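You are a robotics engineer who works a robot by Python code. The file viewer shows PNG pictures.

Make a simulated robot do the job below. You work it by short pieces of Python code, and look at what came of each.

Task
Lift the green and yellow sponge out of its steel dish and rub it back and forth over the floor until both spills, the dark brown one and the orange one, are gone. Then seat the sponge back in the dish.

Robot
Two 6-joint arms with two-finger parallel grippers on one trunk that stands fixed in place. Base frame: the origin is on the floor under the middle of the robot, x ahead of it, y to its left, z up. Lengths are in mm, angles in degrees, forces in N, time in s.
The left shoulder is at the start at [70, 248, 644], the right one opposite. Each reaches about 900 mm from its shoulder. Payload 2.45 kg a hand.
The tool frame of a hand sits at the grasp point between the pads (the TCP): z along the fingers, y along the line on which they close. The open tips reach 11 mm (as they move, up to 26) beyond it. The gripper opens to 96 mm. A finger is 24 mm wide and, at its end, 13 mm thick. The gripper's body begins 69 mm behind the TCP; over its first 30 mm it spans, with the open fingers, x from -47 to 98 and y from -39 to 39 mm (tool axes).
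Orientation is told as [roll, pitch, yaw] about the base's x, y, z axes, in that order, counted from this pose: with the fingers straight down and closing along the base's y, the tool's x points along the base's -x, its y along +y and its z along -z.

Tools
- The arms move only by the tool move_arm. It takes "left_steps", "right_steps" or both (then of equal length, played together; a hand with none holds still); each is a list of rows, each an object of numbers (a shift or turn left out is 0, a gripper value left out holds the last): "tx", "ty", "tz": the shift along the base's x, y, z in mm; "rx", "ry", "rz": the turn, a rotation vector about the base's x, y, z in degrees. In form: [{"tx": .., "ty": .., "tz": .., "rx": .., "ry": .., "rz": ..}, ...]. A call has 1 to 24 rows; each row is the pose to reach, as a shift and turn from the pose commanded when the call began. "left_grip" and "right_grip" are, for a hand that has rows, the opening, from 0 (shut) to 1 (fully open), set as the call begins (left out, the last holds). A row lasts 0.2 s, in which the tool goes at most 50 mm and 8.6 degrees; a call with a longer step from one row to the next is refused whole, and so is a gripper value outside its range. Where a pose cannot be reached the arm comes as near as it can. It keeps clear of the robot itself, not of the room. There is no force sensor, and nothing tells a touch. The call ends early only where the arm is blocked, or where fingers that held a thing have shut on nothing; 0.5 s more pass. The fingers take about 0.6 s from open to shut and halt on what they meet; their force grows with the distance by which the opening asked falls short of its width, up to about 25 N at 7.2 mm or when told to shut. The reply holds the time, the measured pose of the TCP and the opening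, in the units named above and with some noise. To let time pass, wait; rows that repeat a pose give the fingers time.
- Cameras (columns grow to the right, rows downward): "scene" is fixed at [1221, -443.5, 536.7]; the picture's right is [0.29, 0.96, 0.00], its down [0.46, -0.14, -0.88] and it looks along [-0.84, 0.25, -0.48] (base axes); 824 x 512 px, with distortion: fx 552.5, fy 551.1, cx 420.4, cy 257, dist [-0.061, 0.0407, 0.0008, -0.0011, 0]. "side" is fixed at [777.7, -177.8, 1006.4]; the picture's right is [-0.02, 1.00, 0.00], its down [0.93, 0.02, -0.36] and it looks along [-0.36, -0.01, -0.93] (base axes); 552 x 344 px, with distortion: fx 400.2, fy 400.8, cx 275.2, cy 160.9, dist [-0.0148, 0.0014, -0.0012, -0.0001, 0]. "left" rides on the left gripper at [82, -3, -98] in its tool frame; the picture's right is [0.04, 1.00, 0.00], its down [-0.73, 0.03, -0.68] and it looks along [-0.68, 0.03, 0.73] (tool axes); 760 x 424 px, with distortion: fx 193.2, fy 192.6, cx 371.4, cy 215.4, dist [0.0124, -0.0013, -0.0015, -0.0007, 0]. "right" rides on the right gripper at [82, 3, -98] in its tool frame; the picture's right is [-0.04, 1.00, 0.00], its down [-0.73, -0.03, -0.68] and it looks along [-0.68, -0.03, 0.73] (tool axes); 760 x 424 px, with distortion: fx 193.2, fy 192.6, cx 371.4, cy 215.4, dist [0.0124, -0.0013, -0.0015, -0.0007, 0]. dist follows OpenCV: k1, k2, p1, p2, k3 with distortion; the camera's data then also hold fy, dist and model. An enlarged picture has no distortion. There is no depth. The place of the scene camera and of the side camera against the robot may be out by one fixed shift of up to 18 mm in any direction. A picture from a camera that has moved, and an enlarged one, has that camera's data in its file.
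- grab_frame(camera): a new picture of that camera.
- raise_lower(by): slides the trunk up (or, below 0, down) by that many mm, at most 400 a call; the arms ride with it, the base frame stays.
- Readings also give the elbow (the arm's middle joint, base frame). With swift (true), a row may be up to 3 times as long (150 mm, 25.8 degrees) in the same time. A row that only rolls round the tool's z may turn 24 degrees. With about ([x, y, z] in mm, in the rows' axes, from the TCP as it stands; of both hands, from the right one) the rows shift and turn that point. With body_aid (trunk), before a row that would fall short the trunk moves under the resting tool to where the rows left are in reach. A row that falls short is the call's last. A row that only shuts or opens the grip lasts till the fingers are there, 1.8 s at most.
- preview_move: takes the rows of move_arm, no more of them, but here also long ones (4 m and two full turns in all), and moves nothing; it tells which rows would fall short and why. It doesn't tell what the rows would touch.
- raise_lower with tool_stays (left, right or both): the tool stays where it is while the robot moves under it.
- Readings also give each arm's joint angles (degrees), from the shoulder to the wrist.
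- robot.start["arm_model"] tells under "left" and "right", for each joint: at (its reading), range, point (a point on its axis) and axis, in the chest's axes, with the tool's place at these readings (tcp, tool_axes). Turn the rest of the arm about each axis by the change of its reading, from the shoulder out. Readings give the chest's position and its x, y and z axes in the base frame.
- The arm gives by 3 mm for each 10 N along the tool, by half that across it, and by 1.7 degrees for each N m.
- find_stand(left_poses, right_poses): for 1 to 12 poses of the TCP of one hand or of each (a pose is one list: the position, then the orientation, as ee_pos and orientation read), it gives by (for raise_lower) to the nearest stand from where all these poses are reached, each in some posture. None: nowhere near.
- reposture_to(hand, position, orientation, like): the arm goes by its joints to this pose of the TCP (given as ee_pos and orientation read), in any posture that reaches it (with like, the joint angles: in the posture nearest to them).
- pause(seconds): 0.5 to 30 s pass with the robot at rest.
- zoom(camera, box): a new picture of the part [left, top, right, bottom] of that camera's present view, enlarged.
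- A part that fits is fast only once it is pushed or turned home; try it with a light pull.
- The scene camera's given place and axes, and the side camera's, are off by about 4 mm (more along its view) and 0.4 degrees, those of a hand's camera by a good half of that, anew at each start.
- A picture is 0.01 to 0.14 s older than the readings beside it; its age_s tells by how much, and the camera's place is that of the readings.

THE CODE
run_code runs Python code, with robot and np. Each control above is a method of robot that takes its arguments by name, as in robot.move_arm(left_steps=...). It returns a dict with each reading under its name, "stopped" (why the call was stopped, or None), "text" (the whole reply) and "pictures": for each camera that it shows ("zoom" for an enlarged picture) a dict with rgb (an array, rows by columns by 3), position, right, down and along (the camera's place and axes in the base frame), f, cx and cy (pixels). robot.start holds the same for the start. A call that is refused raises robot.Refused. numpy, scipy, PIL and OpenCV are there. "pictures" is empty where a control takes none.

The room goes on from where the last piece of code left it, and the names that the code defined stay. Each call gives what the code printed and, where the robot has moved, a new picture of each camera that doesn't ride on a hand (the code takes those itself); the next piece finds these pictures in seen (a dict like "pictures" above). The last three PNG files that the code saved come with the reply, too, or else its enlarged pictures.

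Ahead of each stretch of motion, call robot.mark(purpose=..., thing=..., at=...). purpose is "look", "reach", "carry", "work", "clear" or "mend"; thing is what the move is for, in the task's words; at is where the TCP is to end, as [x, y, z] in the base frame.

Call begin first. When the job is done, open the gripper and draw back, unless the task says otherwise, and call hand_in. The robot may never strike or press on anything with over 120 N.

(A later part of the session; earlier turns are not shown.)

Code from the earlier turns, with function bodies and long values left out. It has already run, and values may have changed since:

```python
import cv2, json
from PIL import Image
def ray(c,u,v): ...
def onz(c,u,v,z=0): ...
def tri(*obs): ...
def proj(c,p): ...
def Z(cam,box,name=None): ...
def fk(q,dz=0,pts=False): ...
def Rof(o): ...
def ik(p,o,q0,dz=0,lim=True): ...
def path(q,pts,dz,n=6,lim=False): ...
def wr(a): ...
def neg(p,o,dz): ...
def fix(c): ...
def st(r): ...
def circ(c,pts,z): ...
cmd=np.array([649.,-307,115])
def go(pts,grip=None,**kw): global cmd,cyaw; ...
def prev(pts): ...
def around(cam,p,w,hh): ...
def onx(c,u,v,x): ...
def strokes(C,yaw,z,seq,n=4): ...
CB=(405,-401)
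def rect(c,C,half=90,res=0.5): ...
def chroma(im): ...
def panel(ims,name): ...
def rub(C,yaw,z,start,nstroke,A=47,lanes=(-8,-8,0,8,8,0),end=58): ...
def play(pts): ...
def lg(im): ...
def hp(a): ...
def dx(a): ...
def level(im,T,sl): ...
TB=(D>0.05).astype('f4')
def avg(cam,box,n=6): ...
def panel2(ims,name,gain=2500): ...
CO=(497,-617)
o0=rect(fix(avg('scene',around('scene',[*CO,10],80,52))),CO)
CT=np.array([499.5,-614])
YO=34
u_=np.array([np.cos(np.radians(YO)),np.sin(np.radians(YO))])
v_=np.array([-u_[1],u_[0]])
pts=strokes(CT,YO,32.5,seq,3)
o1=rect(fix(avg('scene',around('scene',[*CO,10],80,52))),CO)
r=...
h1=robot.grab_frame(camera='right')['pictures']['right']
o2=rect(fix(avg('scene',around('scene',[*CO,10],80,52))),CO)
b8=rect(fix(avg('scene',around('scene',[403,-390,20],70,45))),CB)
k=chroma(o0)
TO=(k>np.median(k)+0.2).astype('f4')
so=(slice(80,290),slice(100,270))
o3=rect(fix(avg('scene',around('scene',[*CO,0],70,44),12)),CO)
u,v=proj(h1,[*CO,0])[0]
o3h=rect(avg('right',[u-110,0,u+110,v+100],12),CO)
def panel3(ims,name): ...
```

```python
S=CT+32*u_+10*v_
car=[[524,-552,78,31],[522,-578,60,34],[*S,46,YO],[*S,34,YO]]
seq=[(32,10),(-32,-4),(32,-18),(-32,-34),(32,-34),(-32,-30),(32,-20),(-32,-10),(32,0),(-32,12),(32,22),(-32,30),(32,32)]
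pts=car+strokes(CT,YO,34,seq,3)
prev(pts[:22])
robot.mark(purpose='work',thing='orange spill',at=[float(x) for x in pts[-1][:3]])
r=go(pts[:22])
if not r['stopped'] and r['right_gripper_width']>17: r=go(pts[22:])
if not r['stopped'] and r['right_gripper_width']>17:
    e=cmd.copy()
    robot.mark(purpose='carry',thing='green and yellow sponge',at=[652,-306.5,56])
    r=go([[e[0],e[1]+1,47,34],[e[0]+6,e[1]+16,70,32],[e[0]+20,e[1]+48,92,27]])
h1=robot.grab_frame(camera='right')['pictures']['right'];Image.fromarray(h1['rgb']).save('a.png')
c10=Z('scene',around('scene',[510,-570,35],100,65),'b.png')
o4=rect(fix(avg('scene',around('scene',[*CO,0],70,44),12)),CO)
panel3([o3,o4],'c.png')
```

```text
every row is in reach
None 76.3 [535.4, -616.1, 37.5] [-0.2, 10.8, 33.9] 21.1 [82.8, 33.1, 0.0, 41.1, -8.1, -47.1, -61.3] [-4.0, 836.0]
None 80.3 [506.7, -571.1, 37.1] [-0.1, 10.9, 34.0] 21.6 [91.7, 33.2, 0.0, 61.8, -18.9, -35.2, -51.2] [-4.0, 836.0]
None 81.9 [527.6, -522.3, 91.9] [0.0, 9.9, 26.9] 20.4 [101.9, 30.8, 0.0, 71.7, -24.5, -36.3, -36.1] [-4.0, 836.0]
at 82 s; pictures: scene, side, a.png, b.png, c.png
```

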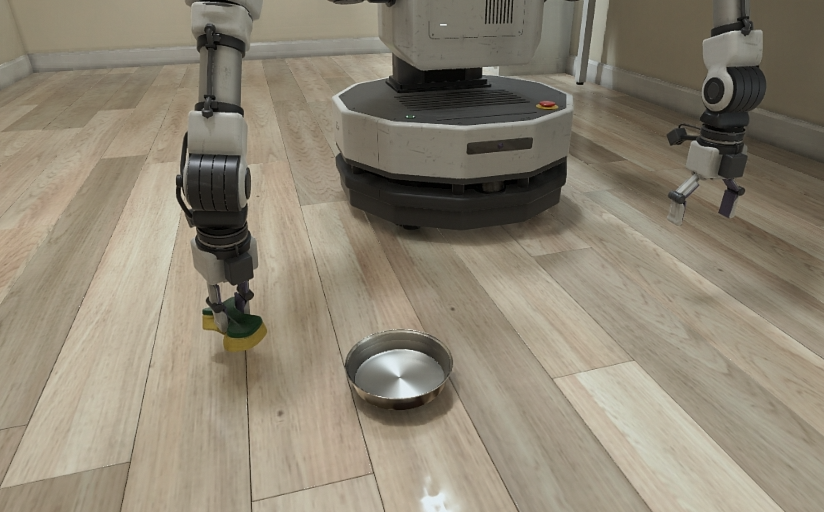

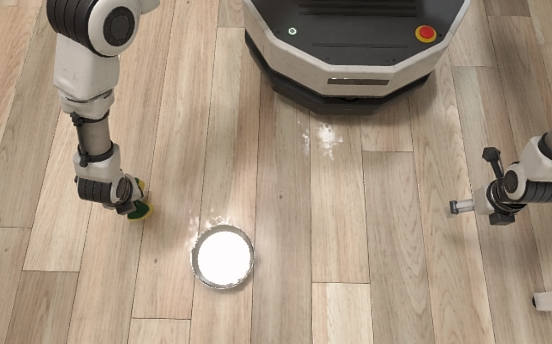

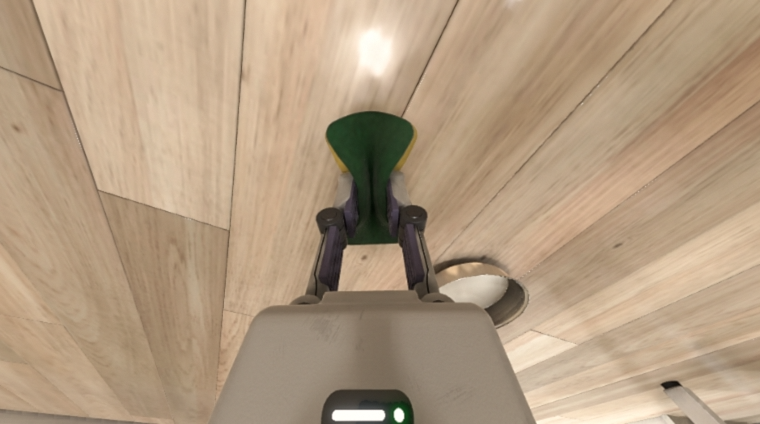

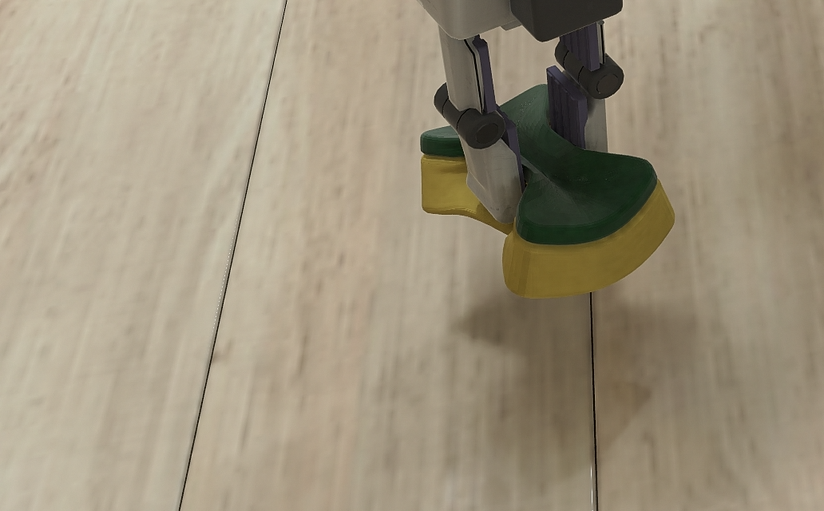

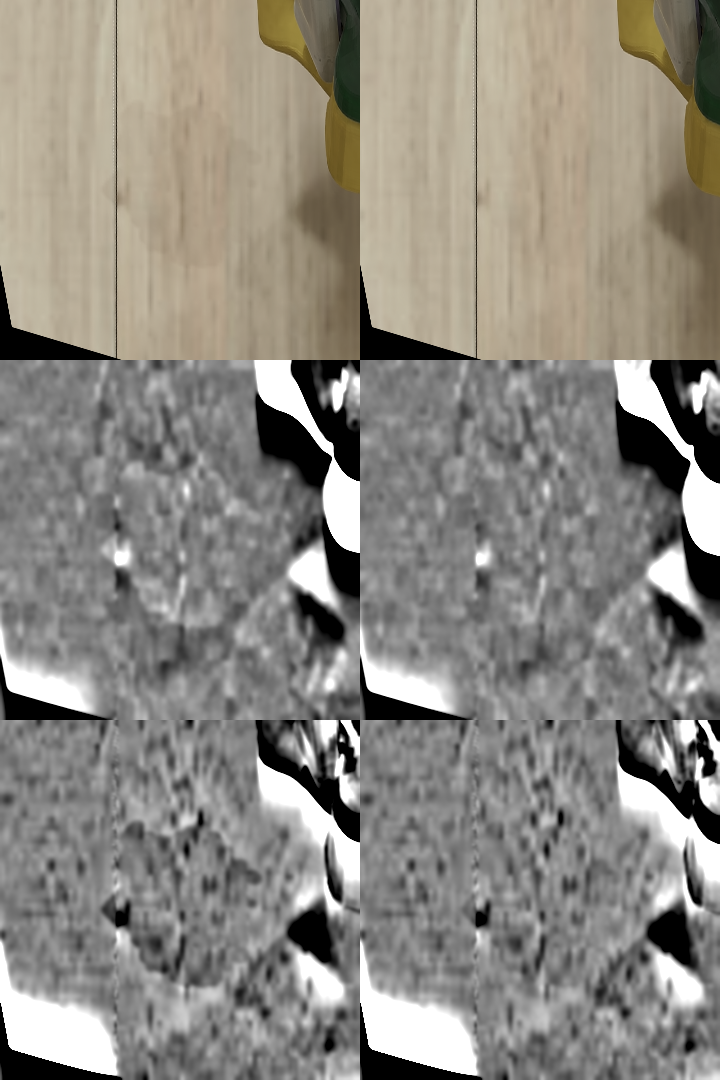

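```python
t=np.array(r['right_ee_pos']);uu=np.array([np.cos(np.radians(27)),np.sin(np.radians(27)),0])
for dzz in (-4,-8,-12):
    a=onz(h1,371,111,t[2]+dzz);b=onz(h1,373,244,t[2]+dzz);print(dzz,(a-t)@uu,(b-t)@uu)
pts=[[542,-488,106,22],[563,-447,114,16],[587,-406,116,10],[612,-366,116,5],[635,-331,114,1],[650,-311,108,0],[654,-306.5,92,0],[654,-306.5,70,0],[654,-306.5,57,0],[654,-306.5,52,0]]
prev(pts)
robot.mark(purpose='carry',thing='green and yellow sponge',at=[654,-306.5,52])
r=go(pts)
h1=robot.grab_frame(camera='right')['pictures']['right'];Image.fromarray(h1['rgb']).save('a.png')
c9=Z('scene',[320,290,480,425],'b.png')
```

```text
-4 -54.43408330539589 36.90614836426766
-8 -54.10728847730864 40.43786360181681
-12 -53.78049364922149 43.96957883936585
every row is in reach
None 84.3 [655.6, -305.2, 57.8] [-0.2, 9.9, 0.0] 7.6 [83.8, 5.1, 0.0, 35.4, -0.6, -58.1, -4.7] [-4.0, 836.0]
at 84 s; pictures: scene, side, a.png, b.png
```

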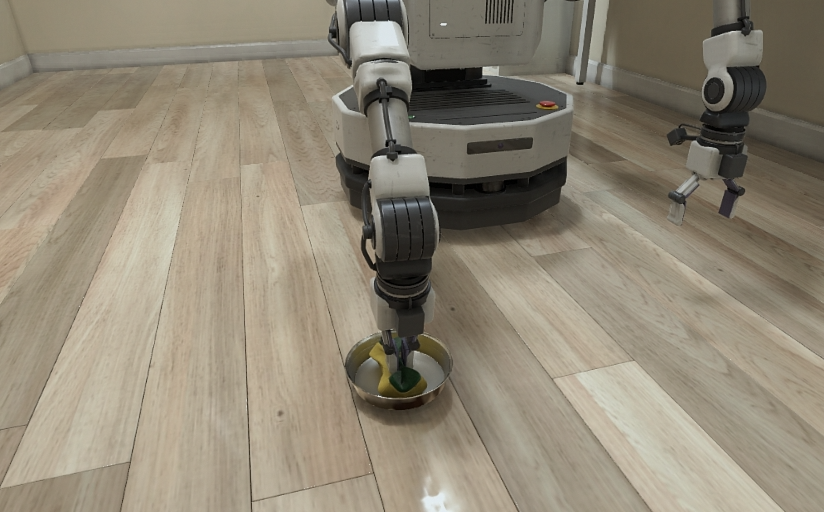

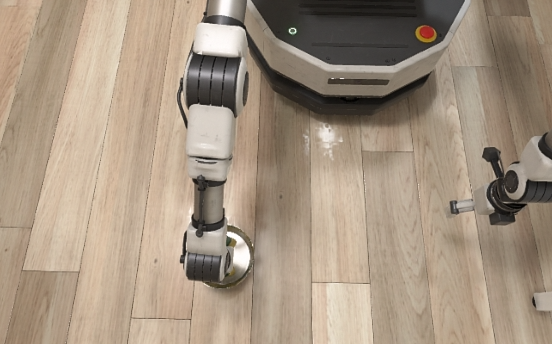

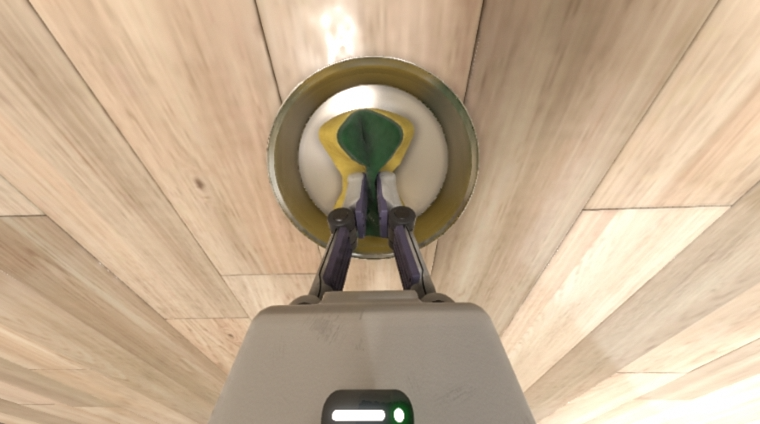

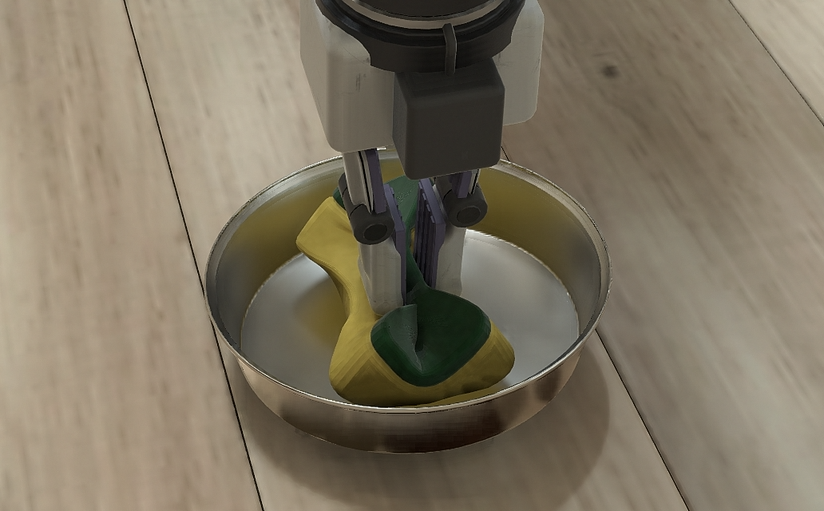

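```python
robot.mark(purpose='clear',thing='green and yellow sponge',at=[590,-290,200])
r=go([[654,-306.5,54,0],[654,-306.5,56,0],[654,-306.5,58,0],[654,-306.5,62,0],[654,-306.5,74,0],[650,-305,105,0],[636,-301,145,0],[612,-295,180,0],[590,-290,200,0]],grip=0.9)
h1=robot.grab_frame(camera='right')['pictures']['right']
u,v=proj(h1,[649,-306,30])[0]
c8=Z('right',[u-90,v-70,u+90,v+70],'a.png')
c9=Z('scene',[330,315,470,425],'b.png')
c4b=Z('scene',[130,270,360,400],'c.png')
```

```text
None 87.3 [590.3, -291.1, 199.8] [-0.1, 10.3, -0.1] 85.9 [114.4, 5.2, 0.0, 80.0, -4.4, -44.3, -1.1] [-4.0, 836.0]
at 87 s; pictures: scene, side, a.png, b.png, c.png
```

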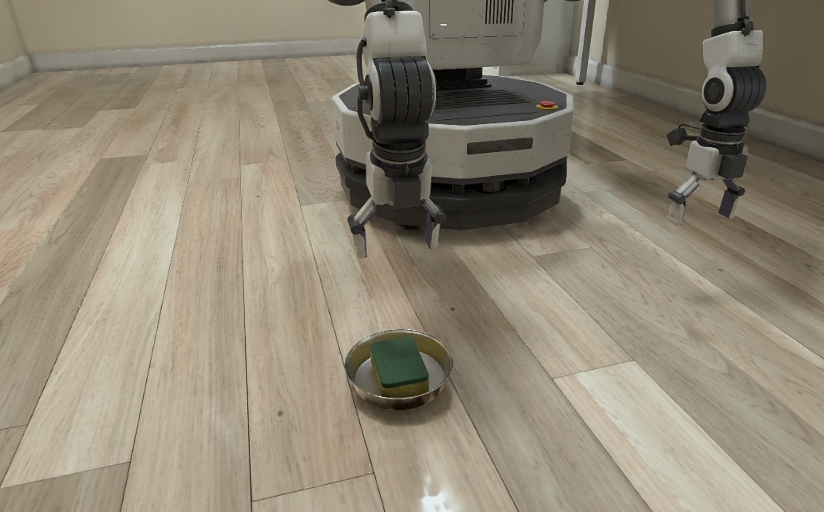

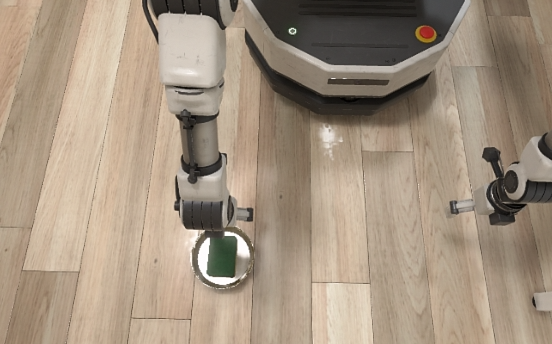

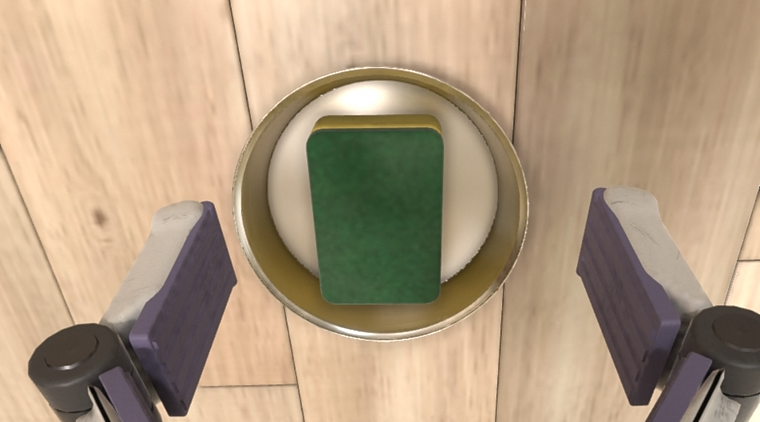

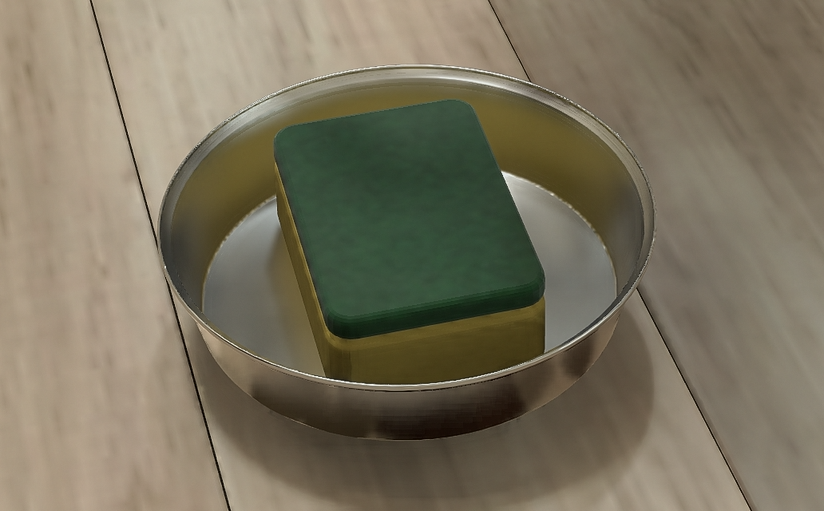

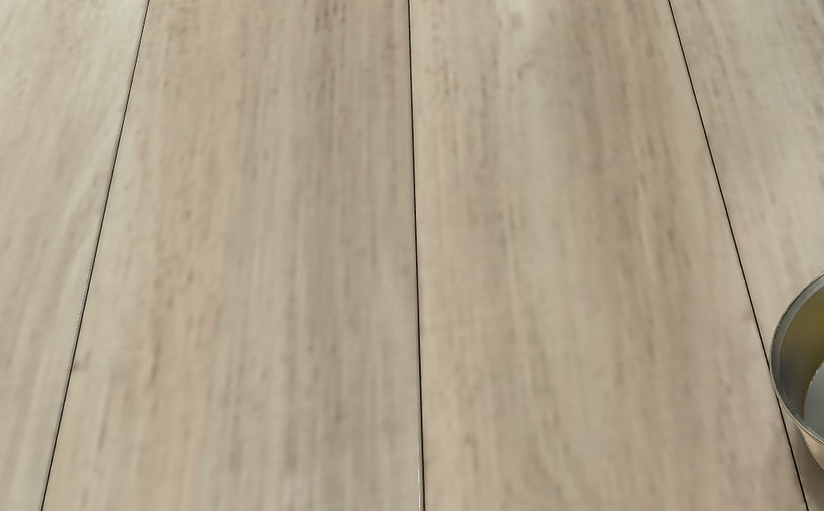

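```python
ims=[rect(fix(avg('scene',around('scene',[*C,0],85,54),8)),C) for C in (CO,(430,-500),CB)]
print(level(ims[0],TO,so),level(ims[2],TB,(slice(70,290),slice(90,280))))
panel3(ims,'c.png')
```

```text
[0.0, -0.001, -0.0016, -0.001] [0.0013, 0.0006, -0.0008, -0.0007]
at 87 s; pictures: c.png
```

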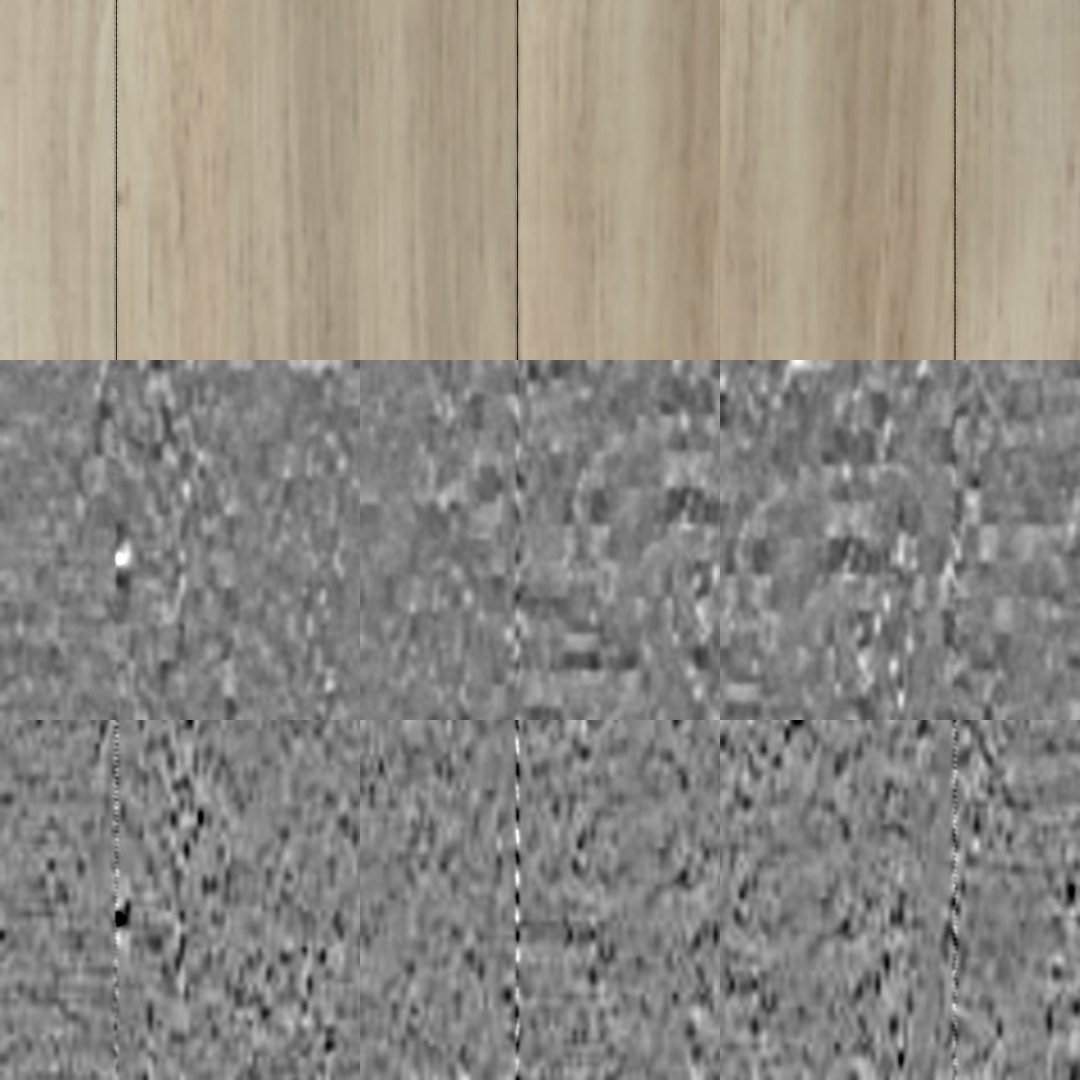

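Request:
hand_in()

```text
Handed in.
```

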